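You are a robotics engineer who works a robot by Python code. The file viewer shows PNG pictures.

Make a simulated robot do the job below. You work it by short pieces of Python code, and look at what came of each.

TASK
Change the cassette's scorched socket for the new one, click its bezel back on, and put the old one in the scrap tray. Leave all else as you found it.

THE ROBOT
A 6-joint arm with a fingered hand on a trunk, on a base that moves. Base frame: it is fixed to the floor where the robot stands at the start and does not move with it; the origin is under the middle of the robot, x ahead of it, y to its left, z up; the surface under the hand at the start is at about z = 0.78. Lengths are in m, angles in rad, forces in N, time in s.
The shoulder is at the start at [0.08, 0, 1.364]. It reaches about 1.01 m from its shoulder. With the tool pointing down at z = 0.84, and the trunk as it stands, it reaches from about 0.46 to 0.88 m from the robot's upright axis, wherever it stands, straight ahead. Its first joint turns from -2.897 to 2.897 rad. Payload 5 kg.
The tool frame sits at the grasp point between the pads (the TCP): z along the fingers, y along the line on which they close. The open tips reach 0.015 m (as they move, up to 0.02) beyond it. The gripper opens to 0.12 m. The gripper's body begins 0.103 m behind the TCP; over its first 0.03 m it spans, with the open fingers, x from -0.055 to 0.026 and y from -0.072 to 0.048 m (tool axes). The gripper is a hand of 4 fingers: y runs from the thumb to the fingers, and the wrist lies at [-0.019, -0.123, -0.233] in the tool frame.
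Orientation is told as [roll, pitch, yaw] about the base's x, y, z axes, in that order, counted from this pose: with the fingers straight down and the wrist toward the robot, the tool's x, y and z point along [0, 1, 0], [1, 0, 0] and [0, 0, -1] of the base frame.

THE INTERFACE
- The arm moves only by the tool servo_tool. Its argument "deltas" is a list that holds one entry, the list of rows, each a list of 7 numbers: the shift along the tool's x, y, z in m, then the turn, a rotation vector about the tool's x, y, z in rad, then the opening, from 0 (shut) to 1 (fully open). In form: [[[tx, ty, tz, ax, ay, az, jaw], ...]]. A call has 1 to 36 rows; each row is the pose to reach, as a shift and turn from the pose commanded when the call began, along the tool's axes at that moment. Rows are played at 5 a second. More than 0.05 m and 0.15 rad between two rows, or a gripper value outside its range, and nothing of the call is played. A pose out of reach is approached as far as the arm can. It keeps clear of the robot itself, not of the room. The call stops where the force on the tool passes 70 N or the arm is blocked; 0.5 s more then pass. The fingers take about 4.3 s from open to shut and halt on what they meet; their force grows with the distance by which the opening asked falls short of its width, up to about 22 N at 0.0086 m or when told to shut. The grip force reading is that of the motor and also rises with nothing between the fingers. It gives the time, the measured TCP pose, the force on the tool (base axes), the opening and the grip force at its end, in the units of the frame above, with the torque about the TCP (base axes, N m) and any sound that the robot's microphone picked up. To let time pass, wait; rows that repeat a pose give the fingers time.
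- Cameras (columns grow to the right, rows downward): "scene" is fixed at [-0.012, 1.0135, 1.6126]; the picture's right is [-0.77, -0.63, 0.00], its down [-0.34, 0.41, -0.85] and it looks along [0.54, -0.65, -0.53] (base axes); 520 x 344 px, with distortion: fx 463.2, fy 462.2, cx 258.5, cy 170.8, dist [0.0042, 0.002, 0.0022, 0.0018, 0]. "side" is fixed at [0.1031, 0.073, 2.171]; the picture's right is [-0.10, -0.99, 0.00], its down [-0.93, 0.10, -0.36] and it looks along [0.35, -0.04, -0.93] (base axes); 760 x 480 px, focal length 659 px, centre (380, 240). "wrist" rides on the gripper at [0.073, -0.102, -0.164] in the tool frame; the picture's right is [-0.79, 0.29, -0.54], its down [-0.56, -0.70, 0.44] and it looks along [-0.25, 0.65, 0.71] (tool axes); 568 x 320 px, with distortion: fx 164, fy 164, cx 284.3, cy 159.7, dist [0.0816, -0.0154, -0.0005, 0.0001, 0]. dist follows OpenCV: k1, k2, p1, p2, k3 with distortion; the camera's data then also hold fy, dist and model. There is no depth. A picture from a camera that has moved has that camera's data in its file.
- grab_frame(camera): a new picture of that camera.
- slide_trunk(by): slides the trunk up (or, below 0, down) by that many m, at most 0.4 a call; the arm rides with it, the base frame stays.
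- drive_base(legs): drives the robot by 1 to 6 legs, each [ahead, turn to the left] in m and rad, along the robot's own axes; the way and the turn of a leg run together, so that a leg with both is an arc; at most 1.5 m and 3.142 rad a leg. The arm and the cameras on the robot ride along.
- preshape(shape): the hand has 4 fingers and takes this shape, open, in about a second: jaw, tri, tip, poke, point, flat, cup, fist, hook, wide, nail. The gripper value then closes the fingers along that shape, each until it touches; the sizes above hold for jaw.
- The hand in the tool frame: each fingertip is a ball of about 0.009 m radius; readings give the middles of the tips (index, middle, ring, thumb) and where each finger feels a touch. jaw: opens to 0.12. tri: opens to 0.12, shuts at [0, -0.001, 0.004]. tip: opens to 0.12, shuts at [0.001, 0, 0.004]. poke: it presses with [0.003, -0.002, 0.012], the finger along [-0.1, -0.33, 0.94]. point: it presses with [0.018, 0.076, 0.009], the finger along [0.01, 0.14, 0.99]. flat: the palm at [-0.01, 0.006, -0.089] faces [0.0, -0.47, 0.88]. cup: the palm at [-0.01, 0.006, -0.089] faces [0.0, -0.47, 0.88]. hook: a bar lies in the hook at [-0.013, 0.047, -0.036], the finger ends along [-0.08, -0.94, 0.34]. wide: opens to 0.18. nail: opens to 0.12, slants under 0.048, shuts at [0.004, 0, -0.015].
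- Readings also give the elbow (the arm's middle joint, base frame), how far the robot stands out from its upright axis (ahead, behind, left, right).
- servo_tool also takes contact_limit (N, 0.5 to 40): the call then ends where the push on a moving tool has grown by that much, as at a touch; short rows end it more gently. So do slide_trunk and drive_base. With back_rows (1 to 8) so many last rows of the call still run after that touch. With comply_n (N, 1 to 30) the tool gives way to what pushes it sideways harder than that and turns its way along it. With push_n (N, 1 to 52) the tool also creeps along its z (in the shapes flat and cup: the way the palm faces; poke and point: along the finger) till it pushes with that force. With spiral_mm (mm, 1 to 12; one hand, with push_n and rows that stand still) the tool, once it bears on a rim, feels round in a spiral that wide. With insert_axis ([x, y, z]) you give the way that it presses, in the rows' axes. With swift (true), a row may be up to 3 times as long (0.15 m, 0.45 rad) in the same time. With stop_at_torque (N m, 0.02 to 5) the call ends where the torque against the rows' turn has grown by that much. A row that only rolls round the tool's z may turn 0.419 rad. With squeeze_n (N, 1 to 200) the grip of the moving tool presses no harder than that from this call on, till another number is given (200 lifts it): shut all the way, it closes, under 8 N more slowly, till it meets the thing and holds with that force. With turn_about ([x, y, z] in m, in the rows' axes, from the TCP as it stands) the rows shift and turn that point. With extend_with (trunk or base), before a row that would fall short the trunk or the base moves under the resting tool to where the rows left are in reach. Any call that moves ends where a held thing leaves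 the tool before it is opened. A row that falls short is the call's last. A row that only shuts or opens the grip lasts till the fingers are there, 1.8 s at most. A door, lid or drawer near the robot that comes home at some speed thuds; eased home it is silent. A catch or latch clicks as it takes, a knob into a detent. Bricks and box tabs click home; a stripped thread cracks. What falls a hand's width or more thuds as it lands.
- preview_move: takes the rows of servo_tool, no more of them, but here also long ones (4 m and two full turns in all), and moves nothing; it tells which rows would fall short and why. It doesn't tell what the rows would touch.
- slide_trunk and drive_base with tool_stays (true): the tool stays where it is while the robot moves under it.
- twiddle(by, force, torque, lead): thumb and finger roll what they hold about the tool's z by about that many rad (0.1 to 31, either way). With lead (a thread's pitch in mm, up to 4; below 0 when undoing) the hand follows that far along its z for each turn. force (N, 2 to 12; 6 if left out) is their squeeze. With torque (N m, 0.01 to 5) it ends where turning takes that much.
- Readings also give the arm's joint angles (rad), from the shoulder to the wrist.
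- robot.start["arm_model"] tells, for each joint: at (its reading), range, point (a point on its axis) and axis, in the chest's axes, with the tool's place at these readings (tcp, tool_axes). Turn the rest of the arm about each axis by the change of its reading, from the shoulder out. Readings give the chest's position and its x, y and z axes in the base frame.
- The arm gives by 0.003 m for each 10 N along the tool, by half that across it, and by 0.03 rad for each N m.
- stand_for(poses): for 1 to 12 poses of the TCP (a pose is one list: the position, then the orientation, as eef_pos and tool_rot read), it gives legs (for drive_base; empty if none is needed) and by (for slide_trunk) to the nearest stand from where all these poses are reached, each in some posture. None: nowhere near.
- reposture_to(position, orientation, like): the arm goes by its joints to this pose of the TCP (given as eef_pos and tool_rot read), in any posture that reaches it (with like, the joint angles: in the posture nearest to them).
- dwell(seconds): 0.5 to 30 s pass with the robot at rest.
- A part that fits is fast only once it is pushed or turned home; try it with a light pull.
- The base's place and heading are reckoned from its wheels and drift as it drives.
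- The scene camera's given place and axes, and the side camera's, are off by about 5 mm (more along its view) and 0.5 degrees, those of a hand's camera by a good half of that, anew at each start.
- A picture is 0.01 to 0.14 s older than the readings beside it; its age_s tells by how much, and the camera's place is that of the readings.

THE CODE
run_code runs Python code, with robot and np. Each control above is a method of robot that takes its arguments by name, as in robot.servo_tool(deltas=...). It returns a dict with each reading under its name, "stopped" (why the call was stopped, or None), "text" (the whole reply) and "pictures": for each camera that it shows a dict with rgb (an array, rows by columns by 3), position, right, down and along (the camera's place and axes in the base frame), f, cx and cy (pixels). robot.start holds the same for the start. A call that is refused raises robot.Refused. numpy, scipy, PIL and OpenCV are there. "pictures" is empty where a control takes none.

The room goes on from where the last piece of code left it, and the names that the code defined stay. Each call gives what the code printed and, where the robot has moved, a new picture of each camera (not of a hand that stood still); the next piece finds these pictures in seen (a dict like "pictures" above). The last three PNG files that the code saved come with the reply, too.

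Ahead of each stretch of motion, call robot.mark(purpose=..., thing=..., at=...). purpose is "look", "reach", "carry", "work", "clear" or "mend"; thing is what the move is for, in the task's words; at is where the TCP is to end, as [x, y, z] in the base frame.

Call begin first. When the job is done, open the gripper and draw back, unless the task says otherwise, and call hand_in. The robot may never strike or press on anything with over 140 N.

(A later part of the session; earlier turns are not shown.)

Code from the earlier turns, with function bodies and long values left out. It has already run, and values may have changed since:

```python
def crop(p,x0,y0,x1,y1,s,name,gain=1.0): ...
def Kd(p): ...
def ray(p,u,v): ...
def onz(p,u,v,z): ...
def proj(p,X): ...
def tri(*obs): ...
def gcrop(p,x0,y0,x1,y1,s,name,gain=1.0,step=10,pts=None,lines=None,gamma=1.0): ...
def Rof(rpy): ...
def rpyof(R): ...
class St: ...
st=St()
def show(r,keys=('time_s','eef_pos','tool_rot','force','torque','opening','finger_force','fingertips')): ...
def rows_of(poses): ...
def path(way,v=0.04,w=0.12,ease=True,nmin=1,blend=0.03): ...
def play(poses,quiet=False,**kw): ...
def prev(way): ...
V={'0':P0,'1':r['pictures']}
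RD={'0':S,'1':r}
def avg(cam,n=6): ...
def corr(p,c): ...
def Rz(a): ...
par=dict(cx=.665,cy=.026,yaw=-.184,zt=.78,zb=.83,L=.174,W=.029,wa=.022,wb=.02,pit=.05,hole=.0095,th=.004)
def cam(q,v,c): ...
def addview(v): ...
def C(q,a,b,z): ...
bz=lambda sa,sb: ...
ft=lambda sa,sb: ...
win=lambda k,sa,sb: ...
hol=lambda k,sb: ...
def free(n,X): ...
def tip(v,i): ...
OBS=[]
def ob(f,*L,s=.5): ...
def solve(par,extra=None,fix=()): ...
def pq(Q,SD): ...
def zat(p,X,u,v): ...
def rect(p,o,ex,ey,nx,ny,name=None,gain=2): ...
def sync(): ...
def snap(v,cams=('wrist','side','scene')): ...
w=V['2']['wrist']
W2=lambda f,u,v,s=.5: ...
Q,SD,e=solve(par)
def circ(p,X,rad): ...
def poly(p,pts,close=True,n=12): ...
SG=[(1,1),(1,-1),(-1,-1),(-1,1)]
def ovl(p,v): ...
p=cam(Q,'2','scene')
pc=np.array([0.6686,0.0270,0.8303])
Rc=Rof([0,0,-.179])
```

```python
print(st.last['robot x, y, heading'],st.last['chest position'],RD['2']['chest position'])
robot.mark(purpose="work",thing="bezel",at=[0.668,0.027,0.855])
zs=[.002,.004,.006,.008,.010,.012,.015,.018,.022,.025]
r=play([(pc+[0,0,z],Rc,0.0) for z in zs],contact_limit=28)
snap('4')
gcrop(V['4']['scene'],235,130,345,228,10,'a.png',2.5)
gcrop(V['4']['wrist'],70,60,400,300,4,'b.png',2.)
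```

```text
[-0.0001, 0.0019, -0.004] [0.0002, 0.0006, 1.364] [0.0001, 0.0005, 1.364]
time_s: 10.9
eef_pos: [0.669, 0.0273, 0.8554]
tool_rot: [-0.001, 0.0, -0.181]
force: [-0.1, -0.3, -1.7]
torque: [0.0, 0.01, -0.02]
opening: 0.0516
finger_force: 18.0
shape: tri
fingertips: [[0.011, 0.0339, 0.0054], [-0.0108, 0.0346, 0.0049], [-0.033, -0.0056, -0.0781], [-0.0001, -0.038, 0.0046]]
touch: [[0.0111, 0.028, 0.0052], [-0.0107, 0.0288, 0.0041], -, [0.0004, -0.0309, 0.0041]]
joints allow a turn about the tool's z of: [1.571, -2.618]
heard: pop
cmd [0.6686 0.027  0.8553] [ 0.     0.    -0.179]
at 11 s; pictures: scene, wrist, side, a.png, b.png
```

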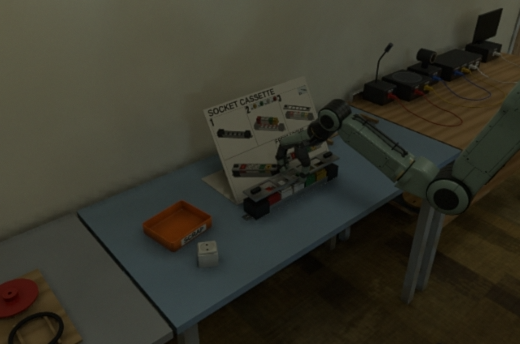

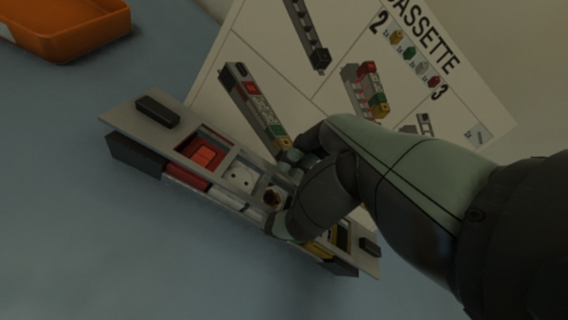

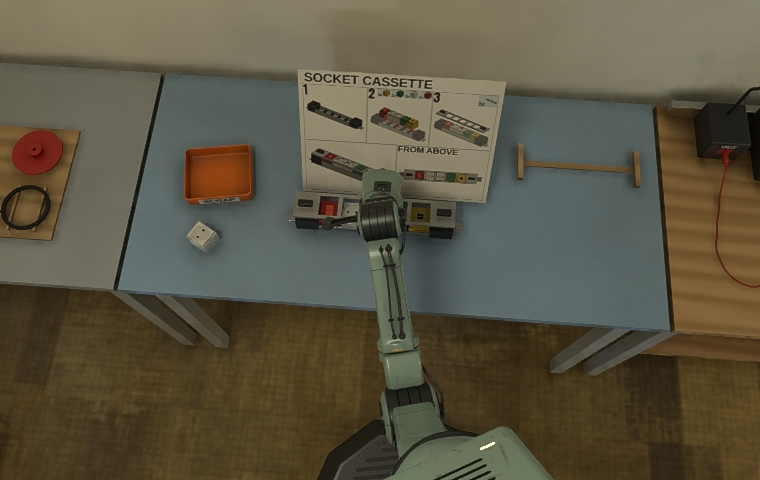

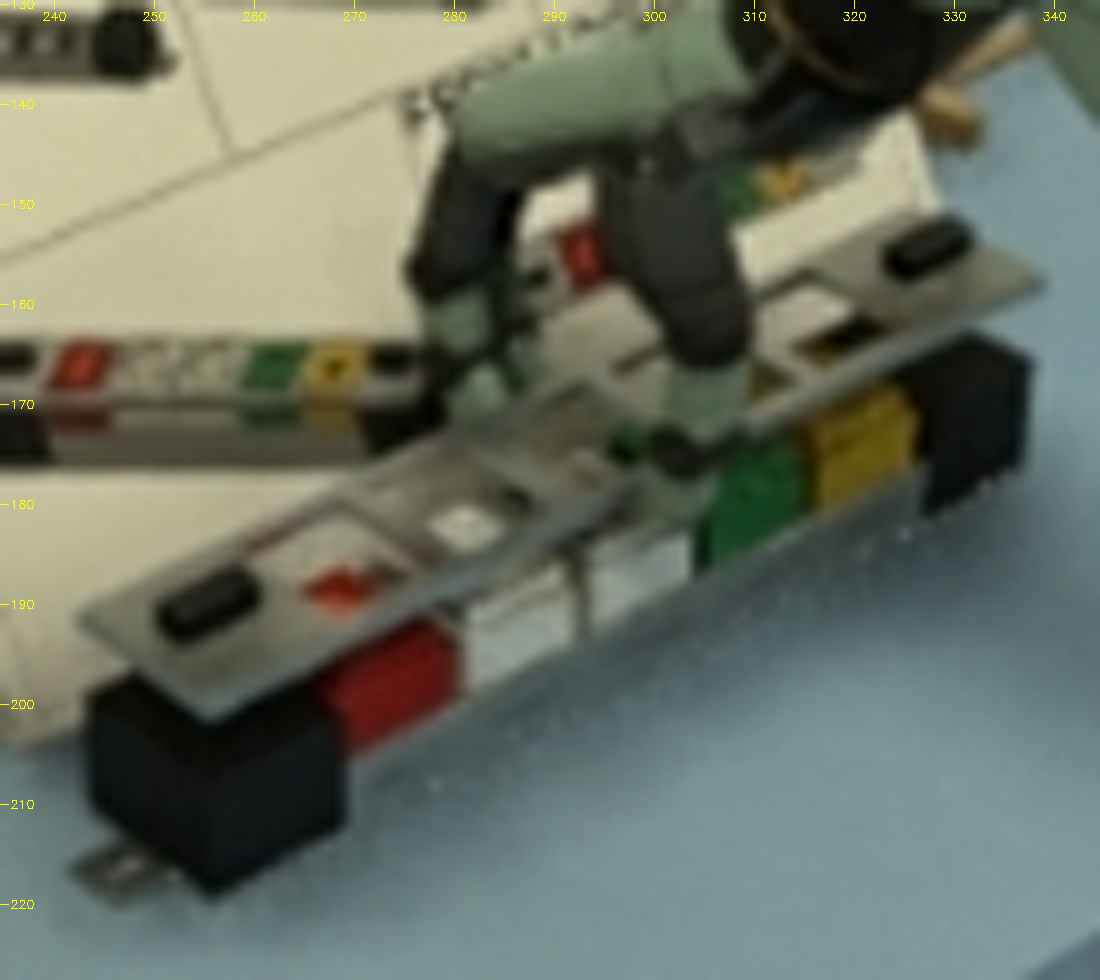

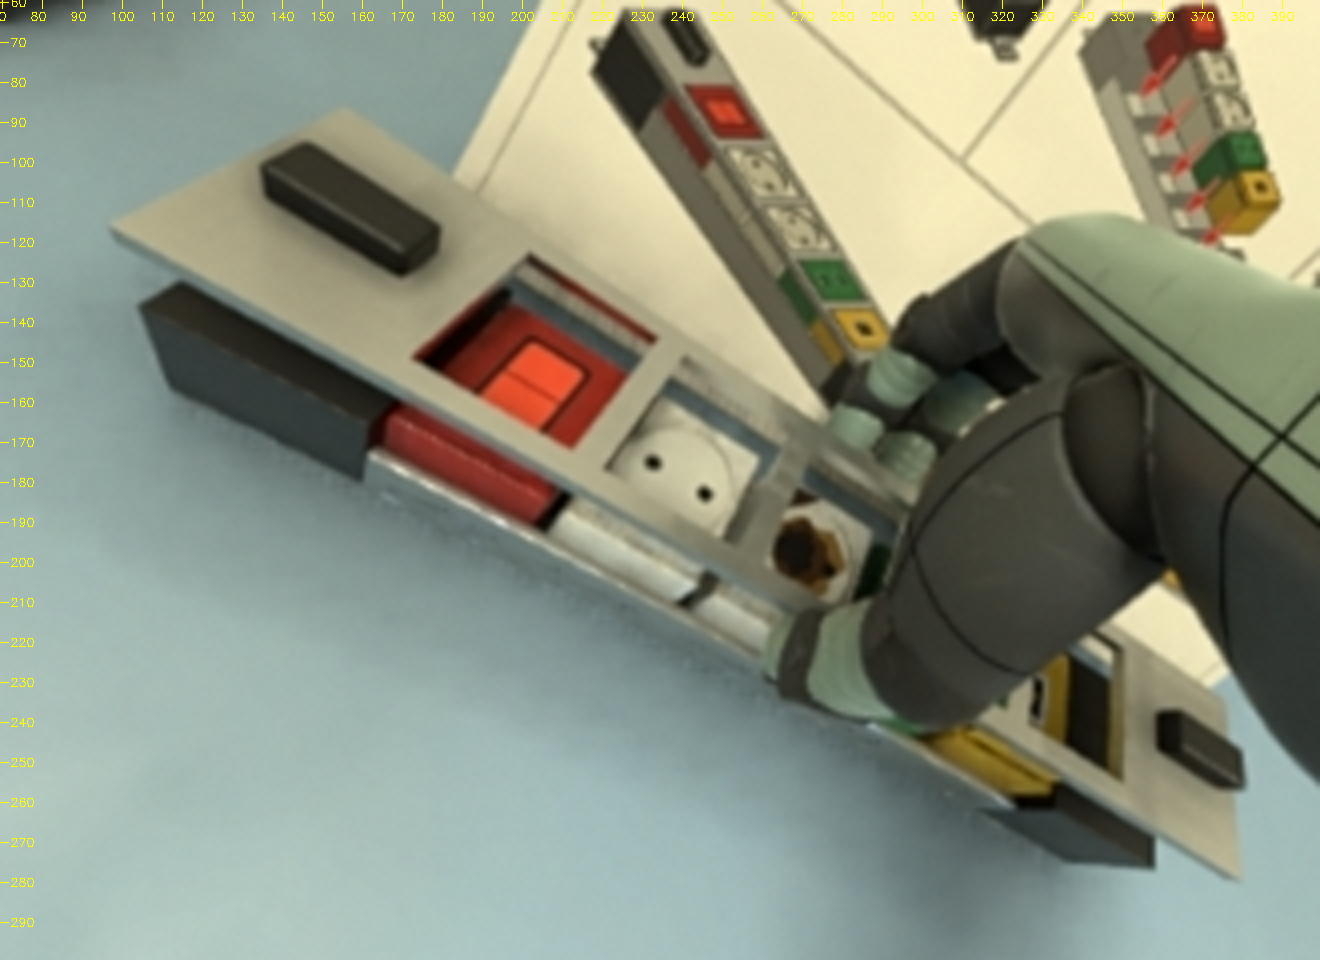

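```python
pb=C(Q,-.12,0,0.795)
robot.mark(purpose="carry",thing="bezel",at=list(map(float,pb)))
r=play(path([(C(Q,-.02,0,.868),None,None),(C(Q,-.12,0,.866),None,None),(C(Q,-.12,0,.806),None,None)],v=.03,blend=.025),quiet=True)
print(r['eef_pos'],r['force'],r['stopped'])
if not r['stopped']:
    r=play(path([(C(Q,-.12,0,.790),None,None)],v=.002,ease=False),contact_limit=3)
snap('5')
gcrop(V['5']['scene'],235,150,385,260,8,'a.png',2.5)
gcrop(V['5']['wrist'],70,30,420,300,4,'b.png',2.)
```

```text
[0.5494, 0.0497, 0.8066] [-0.6, -0.1, -1.6] None
time_s: 15.2
eef_pos: [0.5492, 0.0495, 0.7975]
tool_rot: [-0.001, 0.002, -0.181]
force: [0.0, -0.3, -1.9]
torque: [0.01, 0.02, 0.02]
opening: 0.0519
finger_force: 17.8
shape: tri
fingertips: [[0.011, 0.0339, 0.0054], [-0.0108, 0.0346, 0.0049], [-0.033, -0.0056, -0.0781], [-0.0004, -0.0378, 0.0022]]
touch: [[0.011, 0.0285, 0.0044], [-0.0105, 0.0285, 0.0049], -, [-0.0004, -0.0309, 0.0025]]
joints allow a turn about the tool's z of: [1.396, -2.094]
stopped in row 7: the force on the tool changed by as much as was asked; the commanded pose now lies on the row's line, as far along as the tool got
STOPPED stopped in row 7: the force on the tool changed by as much as was asked; the commanded pose now lies on the row's line, as far along as the tool got
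cmd [0.5492 0.0495 0.7975] [ 0.     0.    -0.179]
at 15 s; pictures: scene, wrist, side, a.png, b.png
```

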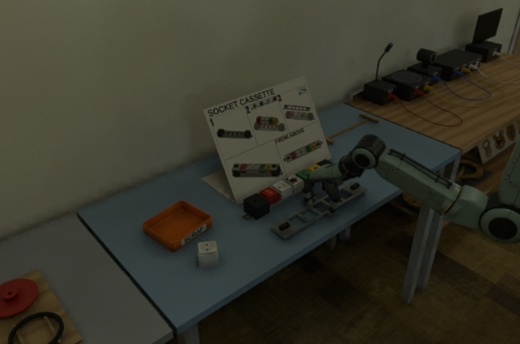

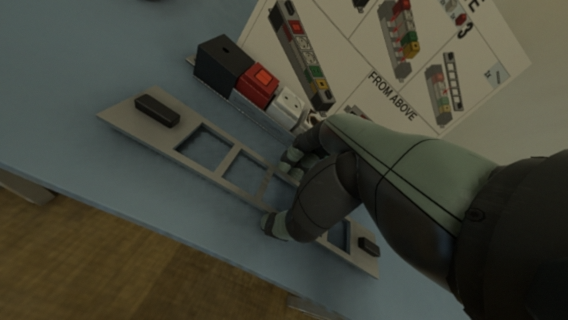

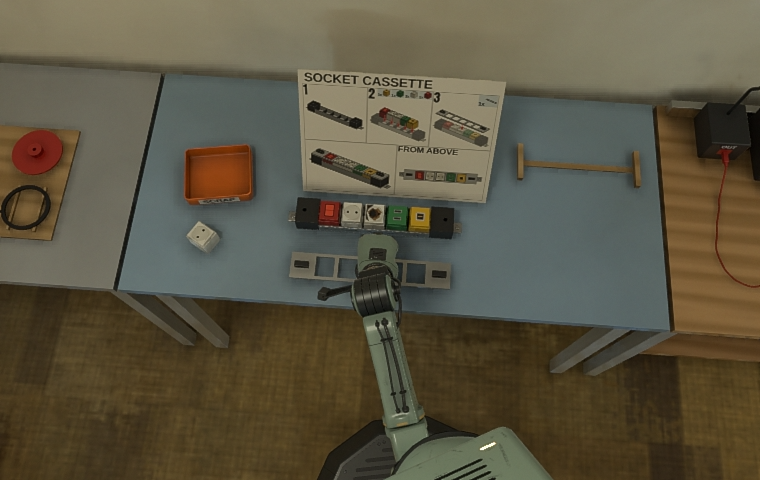

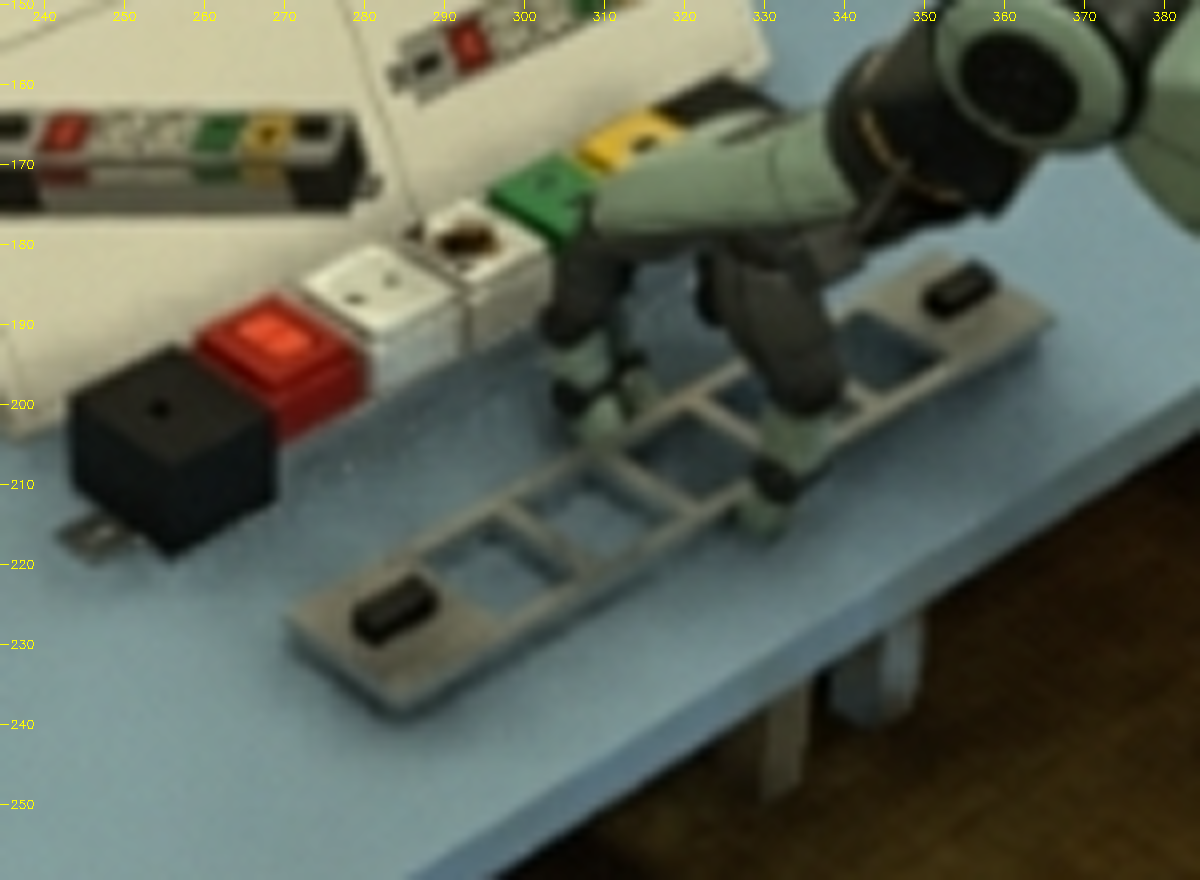

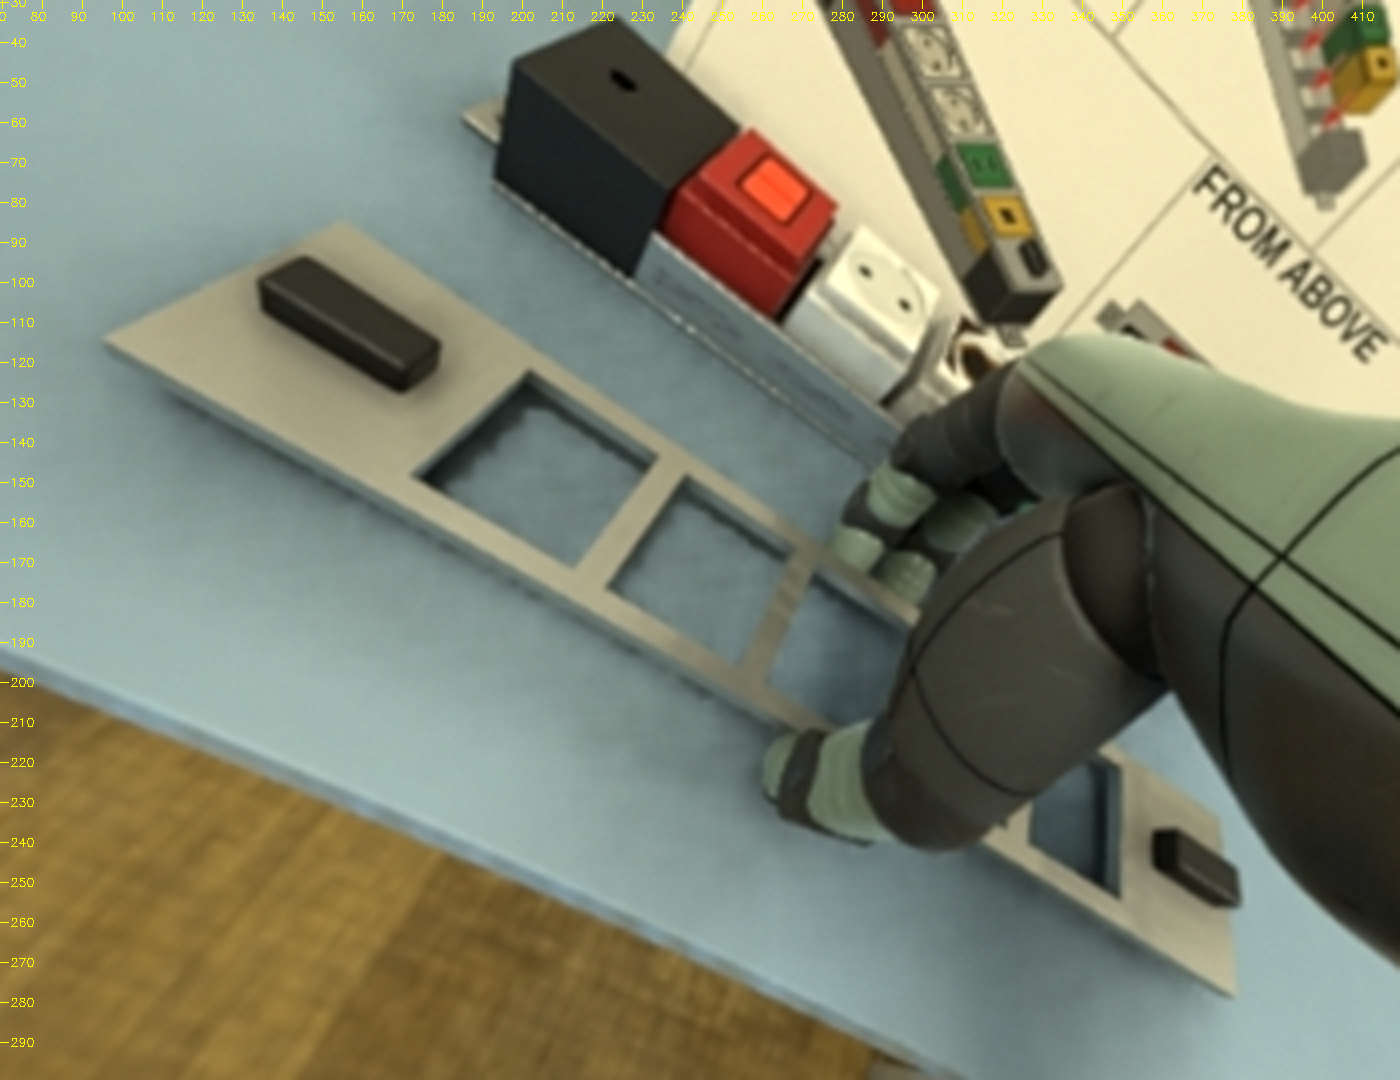

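```python
st.p=C(Q,-.12,0,.797)
robot.mark(purpose="clear",thing="bezel",at=list(map(float,C(Q,-.12,0,.85))))
pb=C(Q,-.12,0,.7957)
r=play([(pb,Rc,0.0),(pb,Rc,0.45),(pb,Rc,0.48),(pb,Rc,0.51),(pb,Rc,0.55),(pb+[0,0,.002],Rc,0.6),(pb+[0,0,.008],Rc,0.62),(pb+[0,0,.025],Rc,0.62),(pb+[0,0,.05],Rc,0.62),(C(Q,-.11,0,.868),Rc,0.62),(C(Q,-.085,0,.878),Rc,0.62),(C(Q,-.05,0,.88),Rc,0.6),(C(Q,-.02,0,.878),Rc,0.6),(C(Q,-.004,0,.872),Rc,0.6),(C(Q,0,0,.868),Rc,0.6)])
snap('6')
gcrop(V['6']['scene'],235,150,385,260,8,'a.png',2.5)
gcrop(V['6']['wrist'],0,60,400,320,3,'b.png',2.)
gcrop(V['6']['side'],280,185,470,305,7,'c.png',1.3)
```

```text
time_s: 19.0
eef_pos: [0.6675, 0.0289, 0.8683]
tool_rot: [0.0, 0.007, -0.181]
force: [-0.1, 0.3, 0.2]
torque: [0.0, 0.04, -0.01]
opening: 0.0727
finger_force: 0.0
shape: tri
fingertips: [[0.0113, 0.0446, 0.005], [-0.0125, 0.0452, 0.0046], [-0.0325, -0.0079, -0.0648], [-0.0001, -0.0465, 0.0036]]
joints allow a turn about the tool's z of: [1.396, -2.793]
cmd [0.6685 0.027  0.868 ] [ 0.     0.    -0.179]
at 19 s; pictures: scene, wrist, side, a.png, b.png, c.png
```

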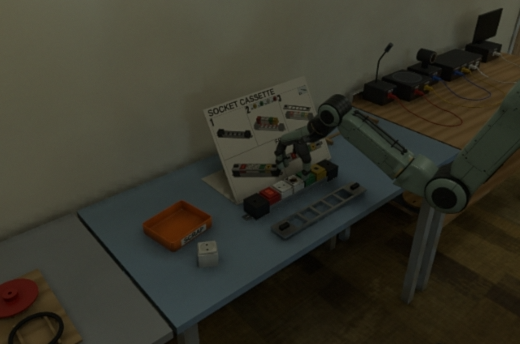

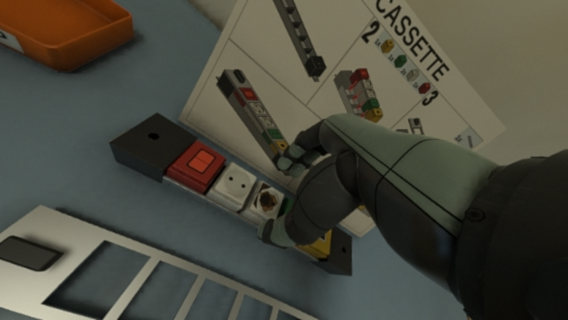

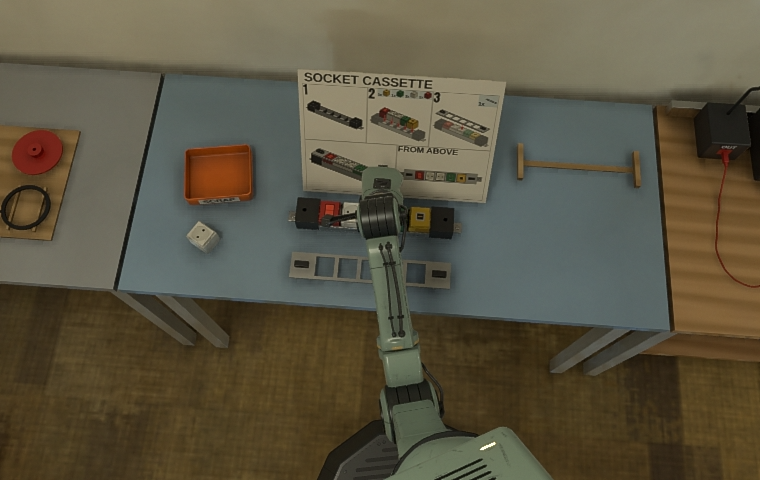

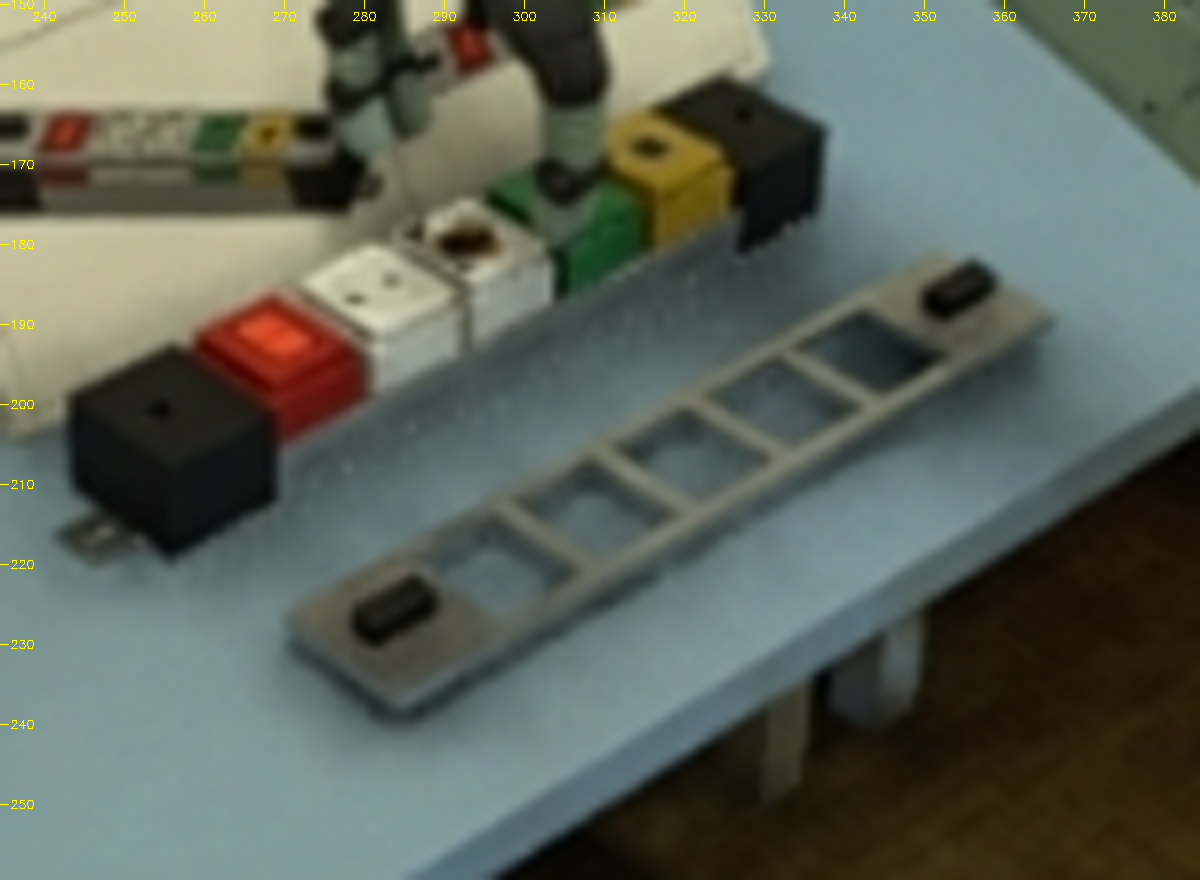

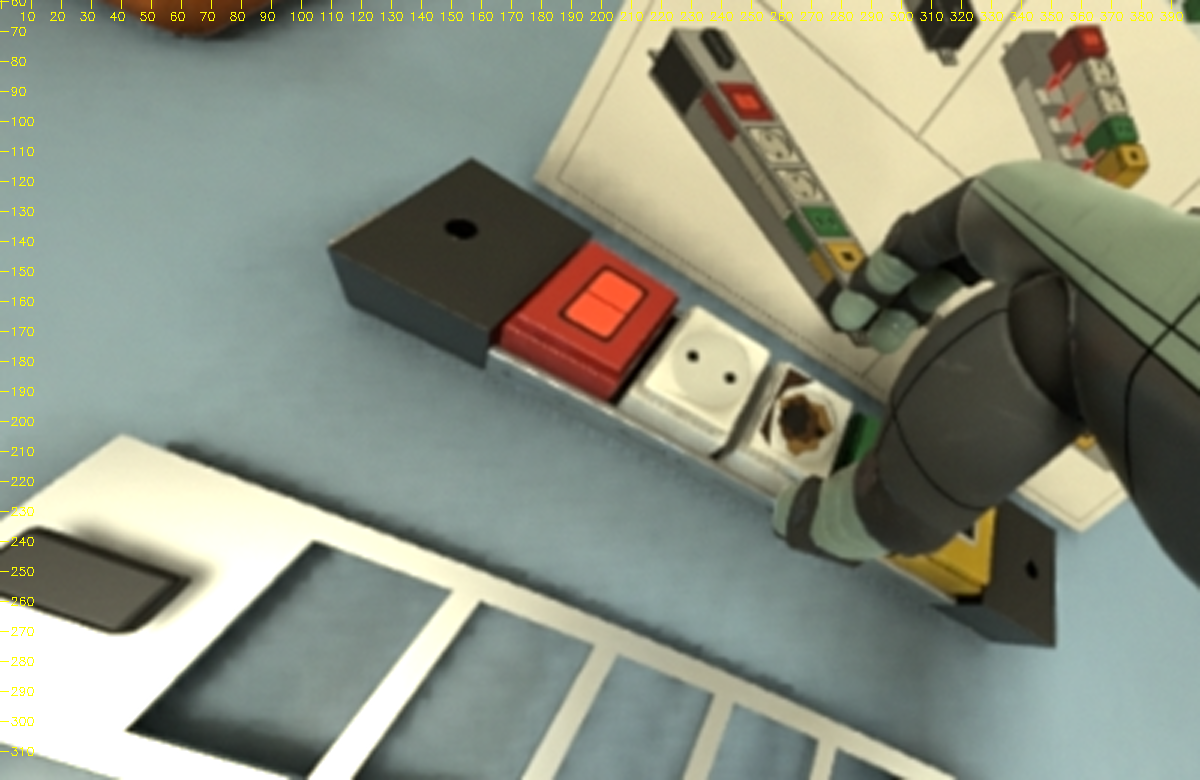

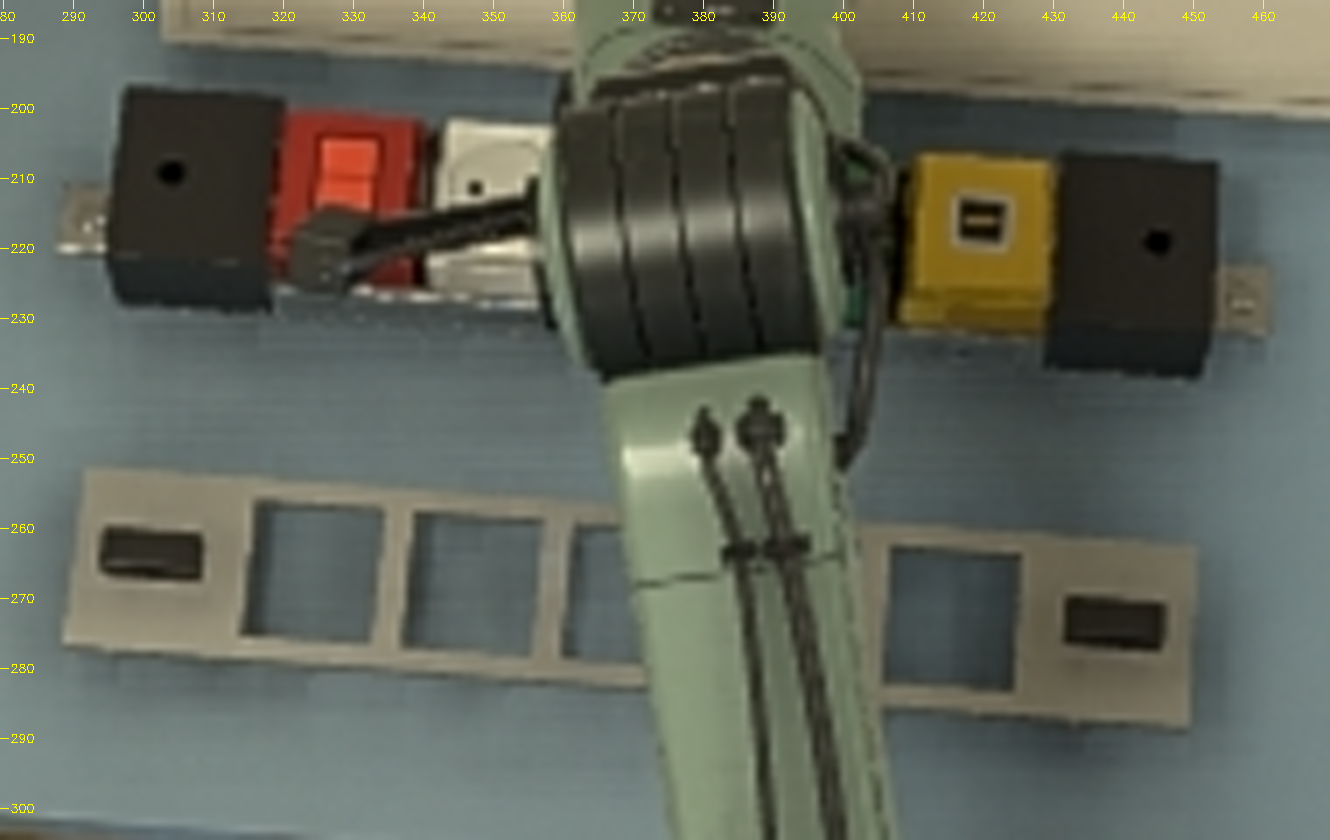

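```python
gcrop(V['5']['wrist'],180,25,320,155,9,'a.png',2.2)
gcrop(V['6']['wrist'],150,130,300,240,9,'b.png',1.8)
def blob(v,c,u,w_,rad=4):
    im=V[v][c]['rgb'].astype(float).mean(2)
    for _ in range(4):
        g=np.mgrid[0:im.shape[0],0:im.shape[1]];d=np.hypot(g[1]-u,g[0]-w_)
        bg=np.median(im[(d>rad)&(d<rad+1.5)]);m=d<=rad
        wt=np.clip(bg-im[m],0,None);wt=np.clip(wt-.3*wt.max(),0,None)
        u,w_=(wt*g[1][m]).sum()/wt.sum(),(wt*g[0][m]).sum()/wt.sum()
    return float(u),float(w_)
par['pin']=.155
pin=lambda s:(lambda q:C(q,0,s*q['pin'],q['zb']-q['th']))
for v in '456': addview(v)
Q=dict(par)
for v,c,f,rad in [('5','wrist',pin(1),6),('6','wrist',pin(1),8),('6','wrist',pin(-1),4.5),('6','side',pin(1),3.5),('6','side',pin(-1),3.5),('6','scene',pin(1),3),('6','scene',pin(-1),2.5)]+[(v,'wrist',hol(1,s),3.5) for v in '456' for s in (1,-1)]:
    uv=proj(cam(Q,v,c),f(Q))[0];b=blob(v,c,*uv,rad);print(v,c,uv,np.array(b)-uv);ob(f,(v,c,*b),s=.3)
```

```text
5 wrist [226.3666  49.9906] [-1.06   -0.0824]
6 wrist [154.2924 136.9469] [-0.992  -1.1497]
6 wrist [342.5507 249.9889] [ 0.9098 -0.4244]
6 side [304.6243 209.1562] [-0.5866 -0.0057]
6 side [444.4365 218.8375] [0.4773 0.2464]
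6 scene [254.4903 200.7579] [-0.0221 -0.098 ]
6 scene [327.2405 164.3369] [ 0.2524 -0.5732]
4 wrist [232.6695 175.8805] [ 0.0531 -0.7139]
4 wrist [245.6578 183.7226] [ 0.0915 -0.6687]
5 wrist [286.7971  96.5562] [-0.9247  0.8734]
5 wrist [296.7427 105.0468] [-0.9868  0.7991]
6 wrist [230.5165 178.598 ] [-0.0606 -0.3724]
6 wrist [242.9498 186.0463] [-0.0583 -0.4763]
at 19 s; pictures: a.png, b.png
```

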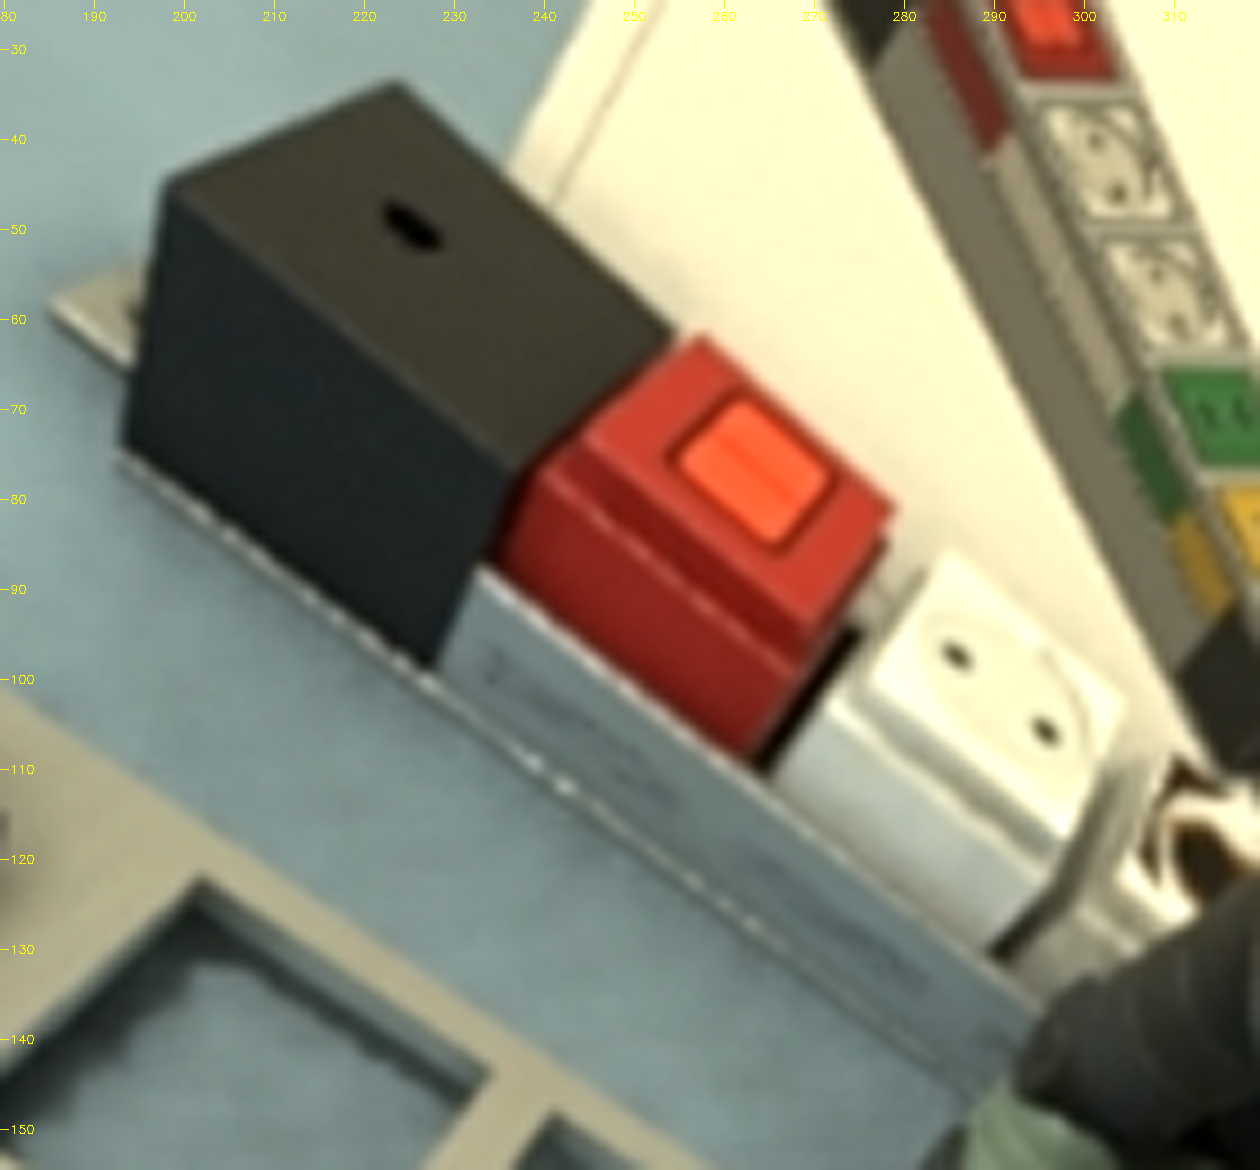

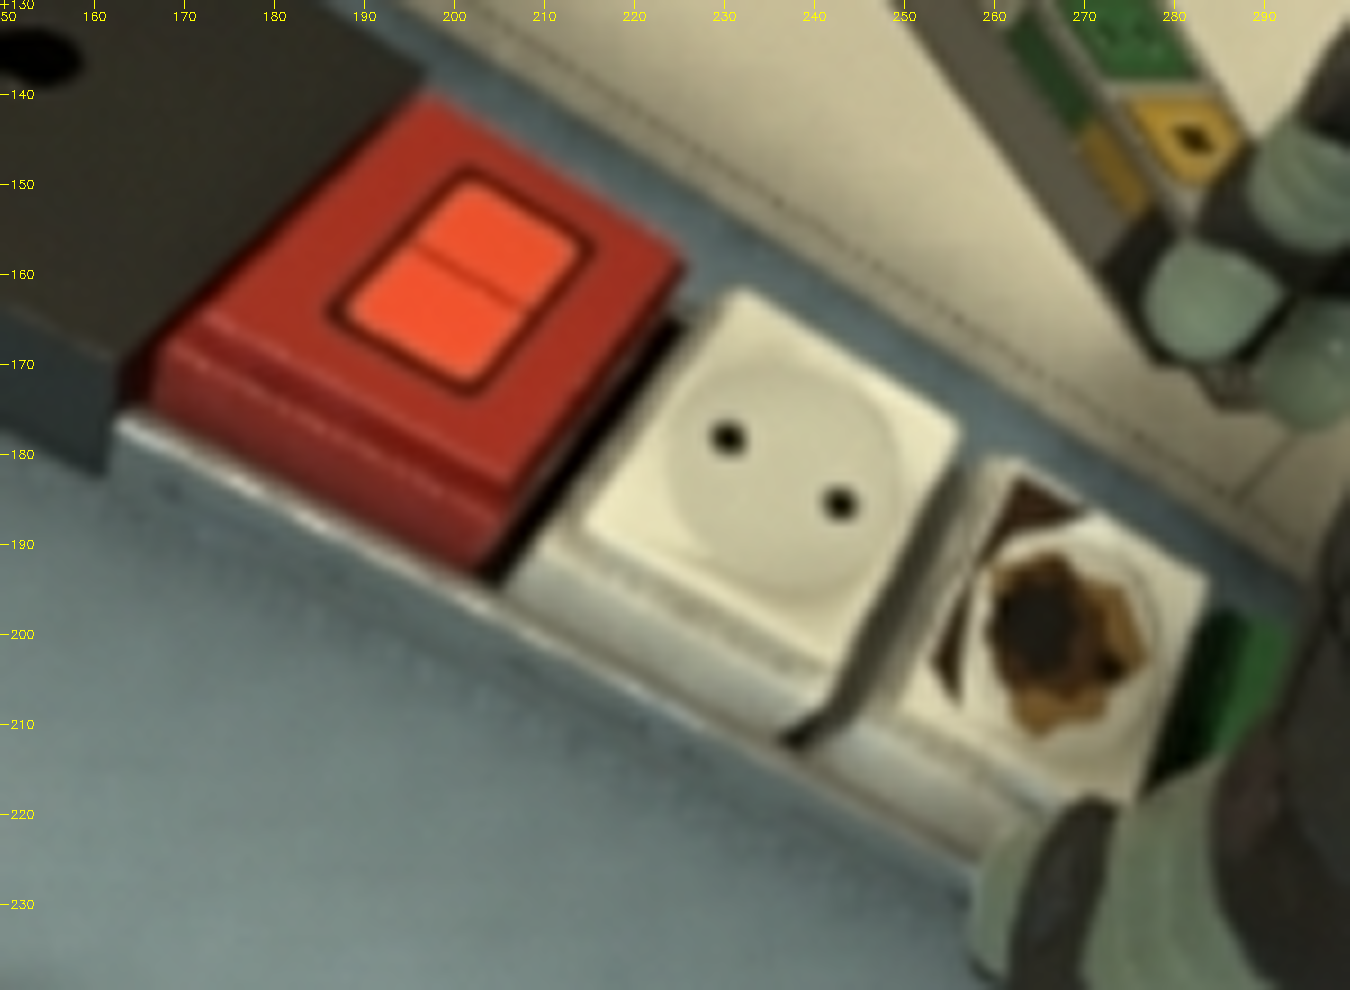

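```python
par.update(Wk=.0285,Lk=.175,Li=.125,zr=.804,hz=.0005,ma=.0245,mb=.0225)
blk=lambda sa,sb,k='Lk':(lambda q:C(q,sa*q['Wk'],sb*q[k],q['zb']-q['th']))
# the foot points were uncertain: drop them
OBS=[o for o in OBS if not (o[5]==.8 and abs(o[0](par)[2]-par['zt'])<1e-9)]
ob(blk(1,1),('5','wrist',223.7,33.2),('6','wrist',157,111.7));ob(blk(-1,1),('5','wrist',197.5,44.5),('6','wrist',108.8,141.3))
ob(blk(1,1,'Li'),('5','wrist',255,61.3),('6','wrist',197.3,137.7));ob(blk(-1,1,'Li'),('5','wrist',236.5,77.5),('6','wrist',162.3,169.7))
ob(lambda q:C(q,-q['Wk'],q['Li'],q['zr']),('5','wrist',232,88.5),('6','wrist',162,177.5))
ob(lambda q:C(q,-q['Wk'],q['Lk'],q['zt']),('5','wrist',192.2,76.3),s=.8)
ob(lambda q:C(q,-q['ma'],2*q['pit']+q['mb'],q['zb']-q['th']),('5','wrist',239.8,76.8),('6','wrist',166.5,168.3))
ob(lambda q:C(q,-q['ma'],2*q['pit']-q['mb'],q['zb']-q['th']),('5','wrist',268,99.5),('6','wrist',204.3,188.8))
Q,SD,e=solve(par);par.update(Q)
pq(Q,SD);print(np.sqrt((e**2).mean()));print([(i,OBS[i][1:5],e[i]) for i in range(len(e)) if abs(e[i]).max()>1.5])
```

```text
code8:71: RuntimeWarning: invalid value encountered in sqrt
  sd_=np.sqrt(np.diag(np.linalg.pinv(o.jac.T@o.jac)))
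cx 0.6685±0.0015; cy 0.0274±0.0012; yaw -0.1776±0.0018; zt 0.7787±0.0022; zb 0.8293±0.0018; L 0.1752±0.0004; W 0.0294±0.0002; wa 0.0224±0.0001; wb 0.0205±0.0001; pit 0.0501±0.0001; hole 0.0095±0.0001; th 0.0054±0.0003; wrist0 0.0006±0.0008; wrist1 0.0017±0.0009; wrist2 -0.0015±0.0025; wrist3 -0.0045±0.0029; wrist4 0.0045±0.0023; wrist5 -0.0031±0.0014; side0 0.0002±0.0053; side1 0.0018±0.0055; side2 0.0018±0.0035; side3 -0.0033±0.0038; side4 -0.0003±0.0037; side5 -0.0006±0.0023; scene0 -0.0016±0.0049; scene1 -0.0024±0.0052; scene2 0.0003±0.0045; scene3 -0.0004±0.0038; scene4 -0.0034±0.0035; scene5 0.0054±0.0040; nh10 0.6691±0.0020; nh11 0.4046±0.0014; nh12 0.8249±0.0026; nh20 0.6546±0.0020; nh21 0.4170±0.0014; nh22 0.8252±0.0026; cardTL0 0.9088±0.0032; cardTL1 0.1572±0.0020; cardTL2 1.0424±0.0036; cardTR0 0.8351±0.0025; cardTR1 -0.2559±0.0015; cardTR2 1.0439±0.0021; cardBL0 0.7627±0.0028; cardBL1 0.1845±0.0015; cardBL2 0.7808±0.0041; cardBR0 0.6892±0.0026; cardBR1 -0.2309±0.0018; cardBR2 0.7818±0.0047; pin 0.1563±0.0004; Wk 0.0291±0.0003; Lk 0.1749±0.0004; Li 0.1239±0.0004; zr 0.8040±0.0020; hz 0.0103±nan; ma 0.0254±0.0004; mb 0.0220±0.0003
0.6011489065446871
[(5, ('1', 'wrist', 118.5, 153.3), array([0.3172, 1.7491])), (65, ('2', 'wrist', 93.3, 117.8), array([-1.8258, -0.5681])), (78, ('2', 'wrist', 238.5, 166.7), array([ 1.8578, -1.6164])), (79, ('2', 'wrist', 252.4, 175.4), array([ 2.4457, -1.0572])), (98, ('6', 'wrist', 108.8, 141.3), array([-0.4378,  1.6175]))]
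at 19 s; pictures: none, as the robot has not moved
```

```python
par.pop('hz');Q.pop('hz')
ps=np.array([0.6678,0.0272,0.8225])
robot.mark(purpose="reach",thing="scorched socket",at=list(map(float,ps)))
r=play(path([(ps,None,0.53)],v=.015)+[(ps,Rc,0.44),(ps,Rc,0.0),(ps,Rc,0.0)],squeeze_n=20,contact_limit=10)
snap('7',('wrist',))
gcrop(V['7']['wrist'],200,120,370,280,7,'a.png',2.)
```

```text
time_s: 22.9
eef_pos: [0.6684, 0.0278, 0.8222]
tool_rot: [-0.001, -0.001, -0.181]
force: [-0.5, 0.1, -0.9]
mean force: [-0.59, 0.35, 0.12]
torque: [-0.03, 0.0, -0.02]
opening: 0.0443
finger_force: 20.0
shape: tri
fingertips: [[0.0106, 0.0311, 0.0054], [-0.0115, 0.0308, 0.0041], [-0.0334, -0.0076, -0.0749], [-0.0003, -0.0327, 0.0026]]
touch: [[0.0106, 0.0254, 0.0052], [-0.0115, 0.0244, 0.0044], -, [0.0, -0.025, 0.0032]]
joints allow a turn about the tool's z of: [2.269, -2.443]
cmd [0.6678 0.0272 0.8225] [ 0.     0.    -0.179]
at 23 s; pictures: scene, wrist, side, a.png
```

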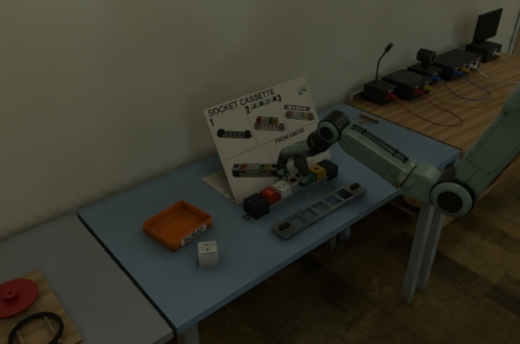

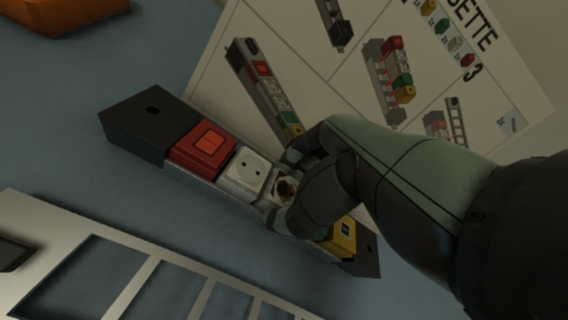

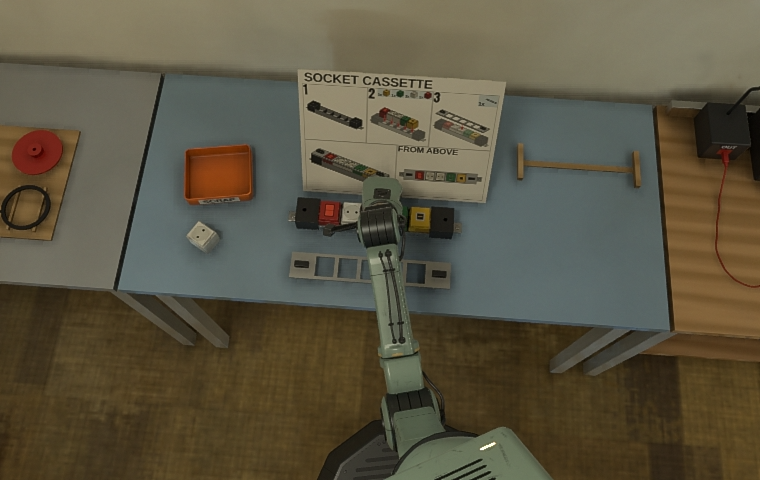

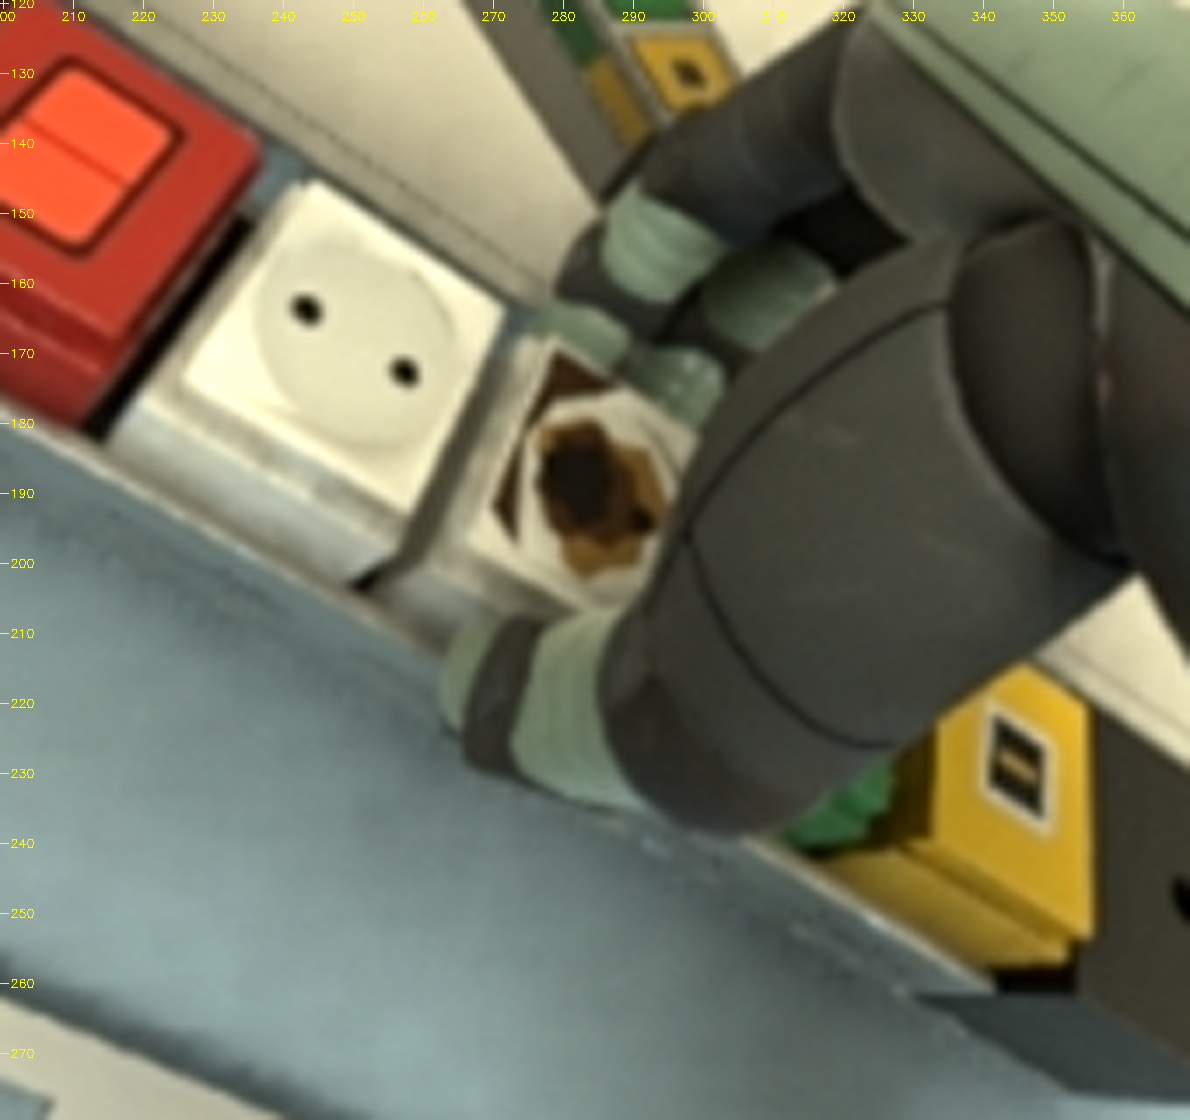

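```python
robot.mark(purpose="work",thing="scorched socket",at=list(map(float,ps+[0,0,.06])))
zs=[.002,.004,.006,.008,.010,.013,.016,.020,.025,.03,.035,.04,.045,.05,.055,.06]
r=play([(ps+[0,0,z],Rc,0.0) for z in zs],contact_limit=30)
snap('8')
gcrop(V['8']['scene'],255,125,335,210,12,'a.png',2.5)
gcrop(V['8']['wrist'],200,120,370,280,7,'b.png',2.)
s1=cam(Q,'1','side');c1=cam(Q,'1','scene')
for a,b in [((184.5,199),(171.5,242.5)),((249,143.5),(181.5,199)),((185,148.5),(142,223.5)),((250,193.5),(211.5,216))]: print(tri((s1,*a),(c1,*b)))
```

```text
time_s: 26.5
eef_pos: [0.6688, 0.0286, 0.882]
tool_rot: [-0.001, -0.001, -0.181]
force: [0.0, -0.8, -0.7]
torque: [-0.03, -0.03, 0.0]
opening: 0.0443
finger_force: 20.4
shape: tri
fingertips: [[0.0106, 0.0311, 0.0054], [-0.0118, 0.0313, 0.0042], [-0.033, -0.006, -0.0775], [-0.0003, -0.0327, 0.0026]]
touch: [[0.0103, 0.0249, 0.0052], [-0.0127, 0.0249, 0.0035], -, [-0.0001, -0.0252, 0.0032]]
joints allow a turn about the tool's z of: [1.396, -2.094]
cmd [0.6678 0.0272 0.8825] [ 0.     0.    -0.179]
(array([0.7534, 0.4484, 0.8138]), [0.0007, 0.0007])
(array([0.8791, 0.299 , 0.8136]), [0.0003, 0.0003])
(array([0.8799, 0.4463, 0.8134]), [0.0015, 0.0015])
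(array([0.7521, 0.3014, 0.8129]), [0.0004, 0.0004])
at 26 s; pictures: scene, wrist, side, a.png, b.png
```

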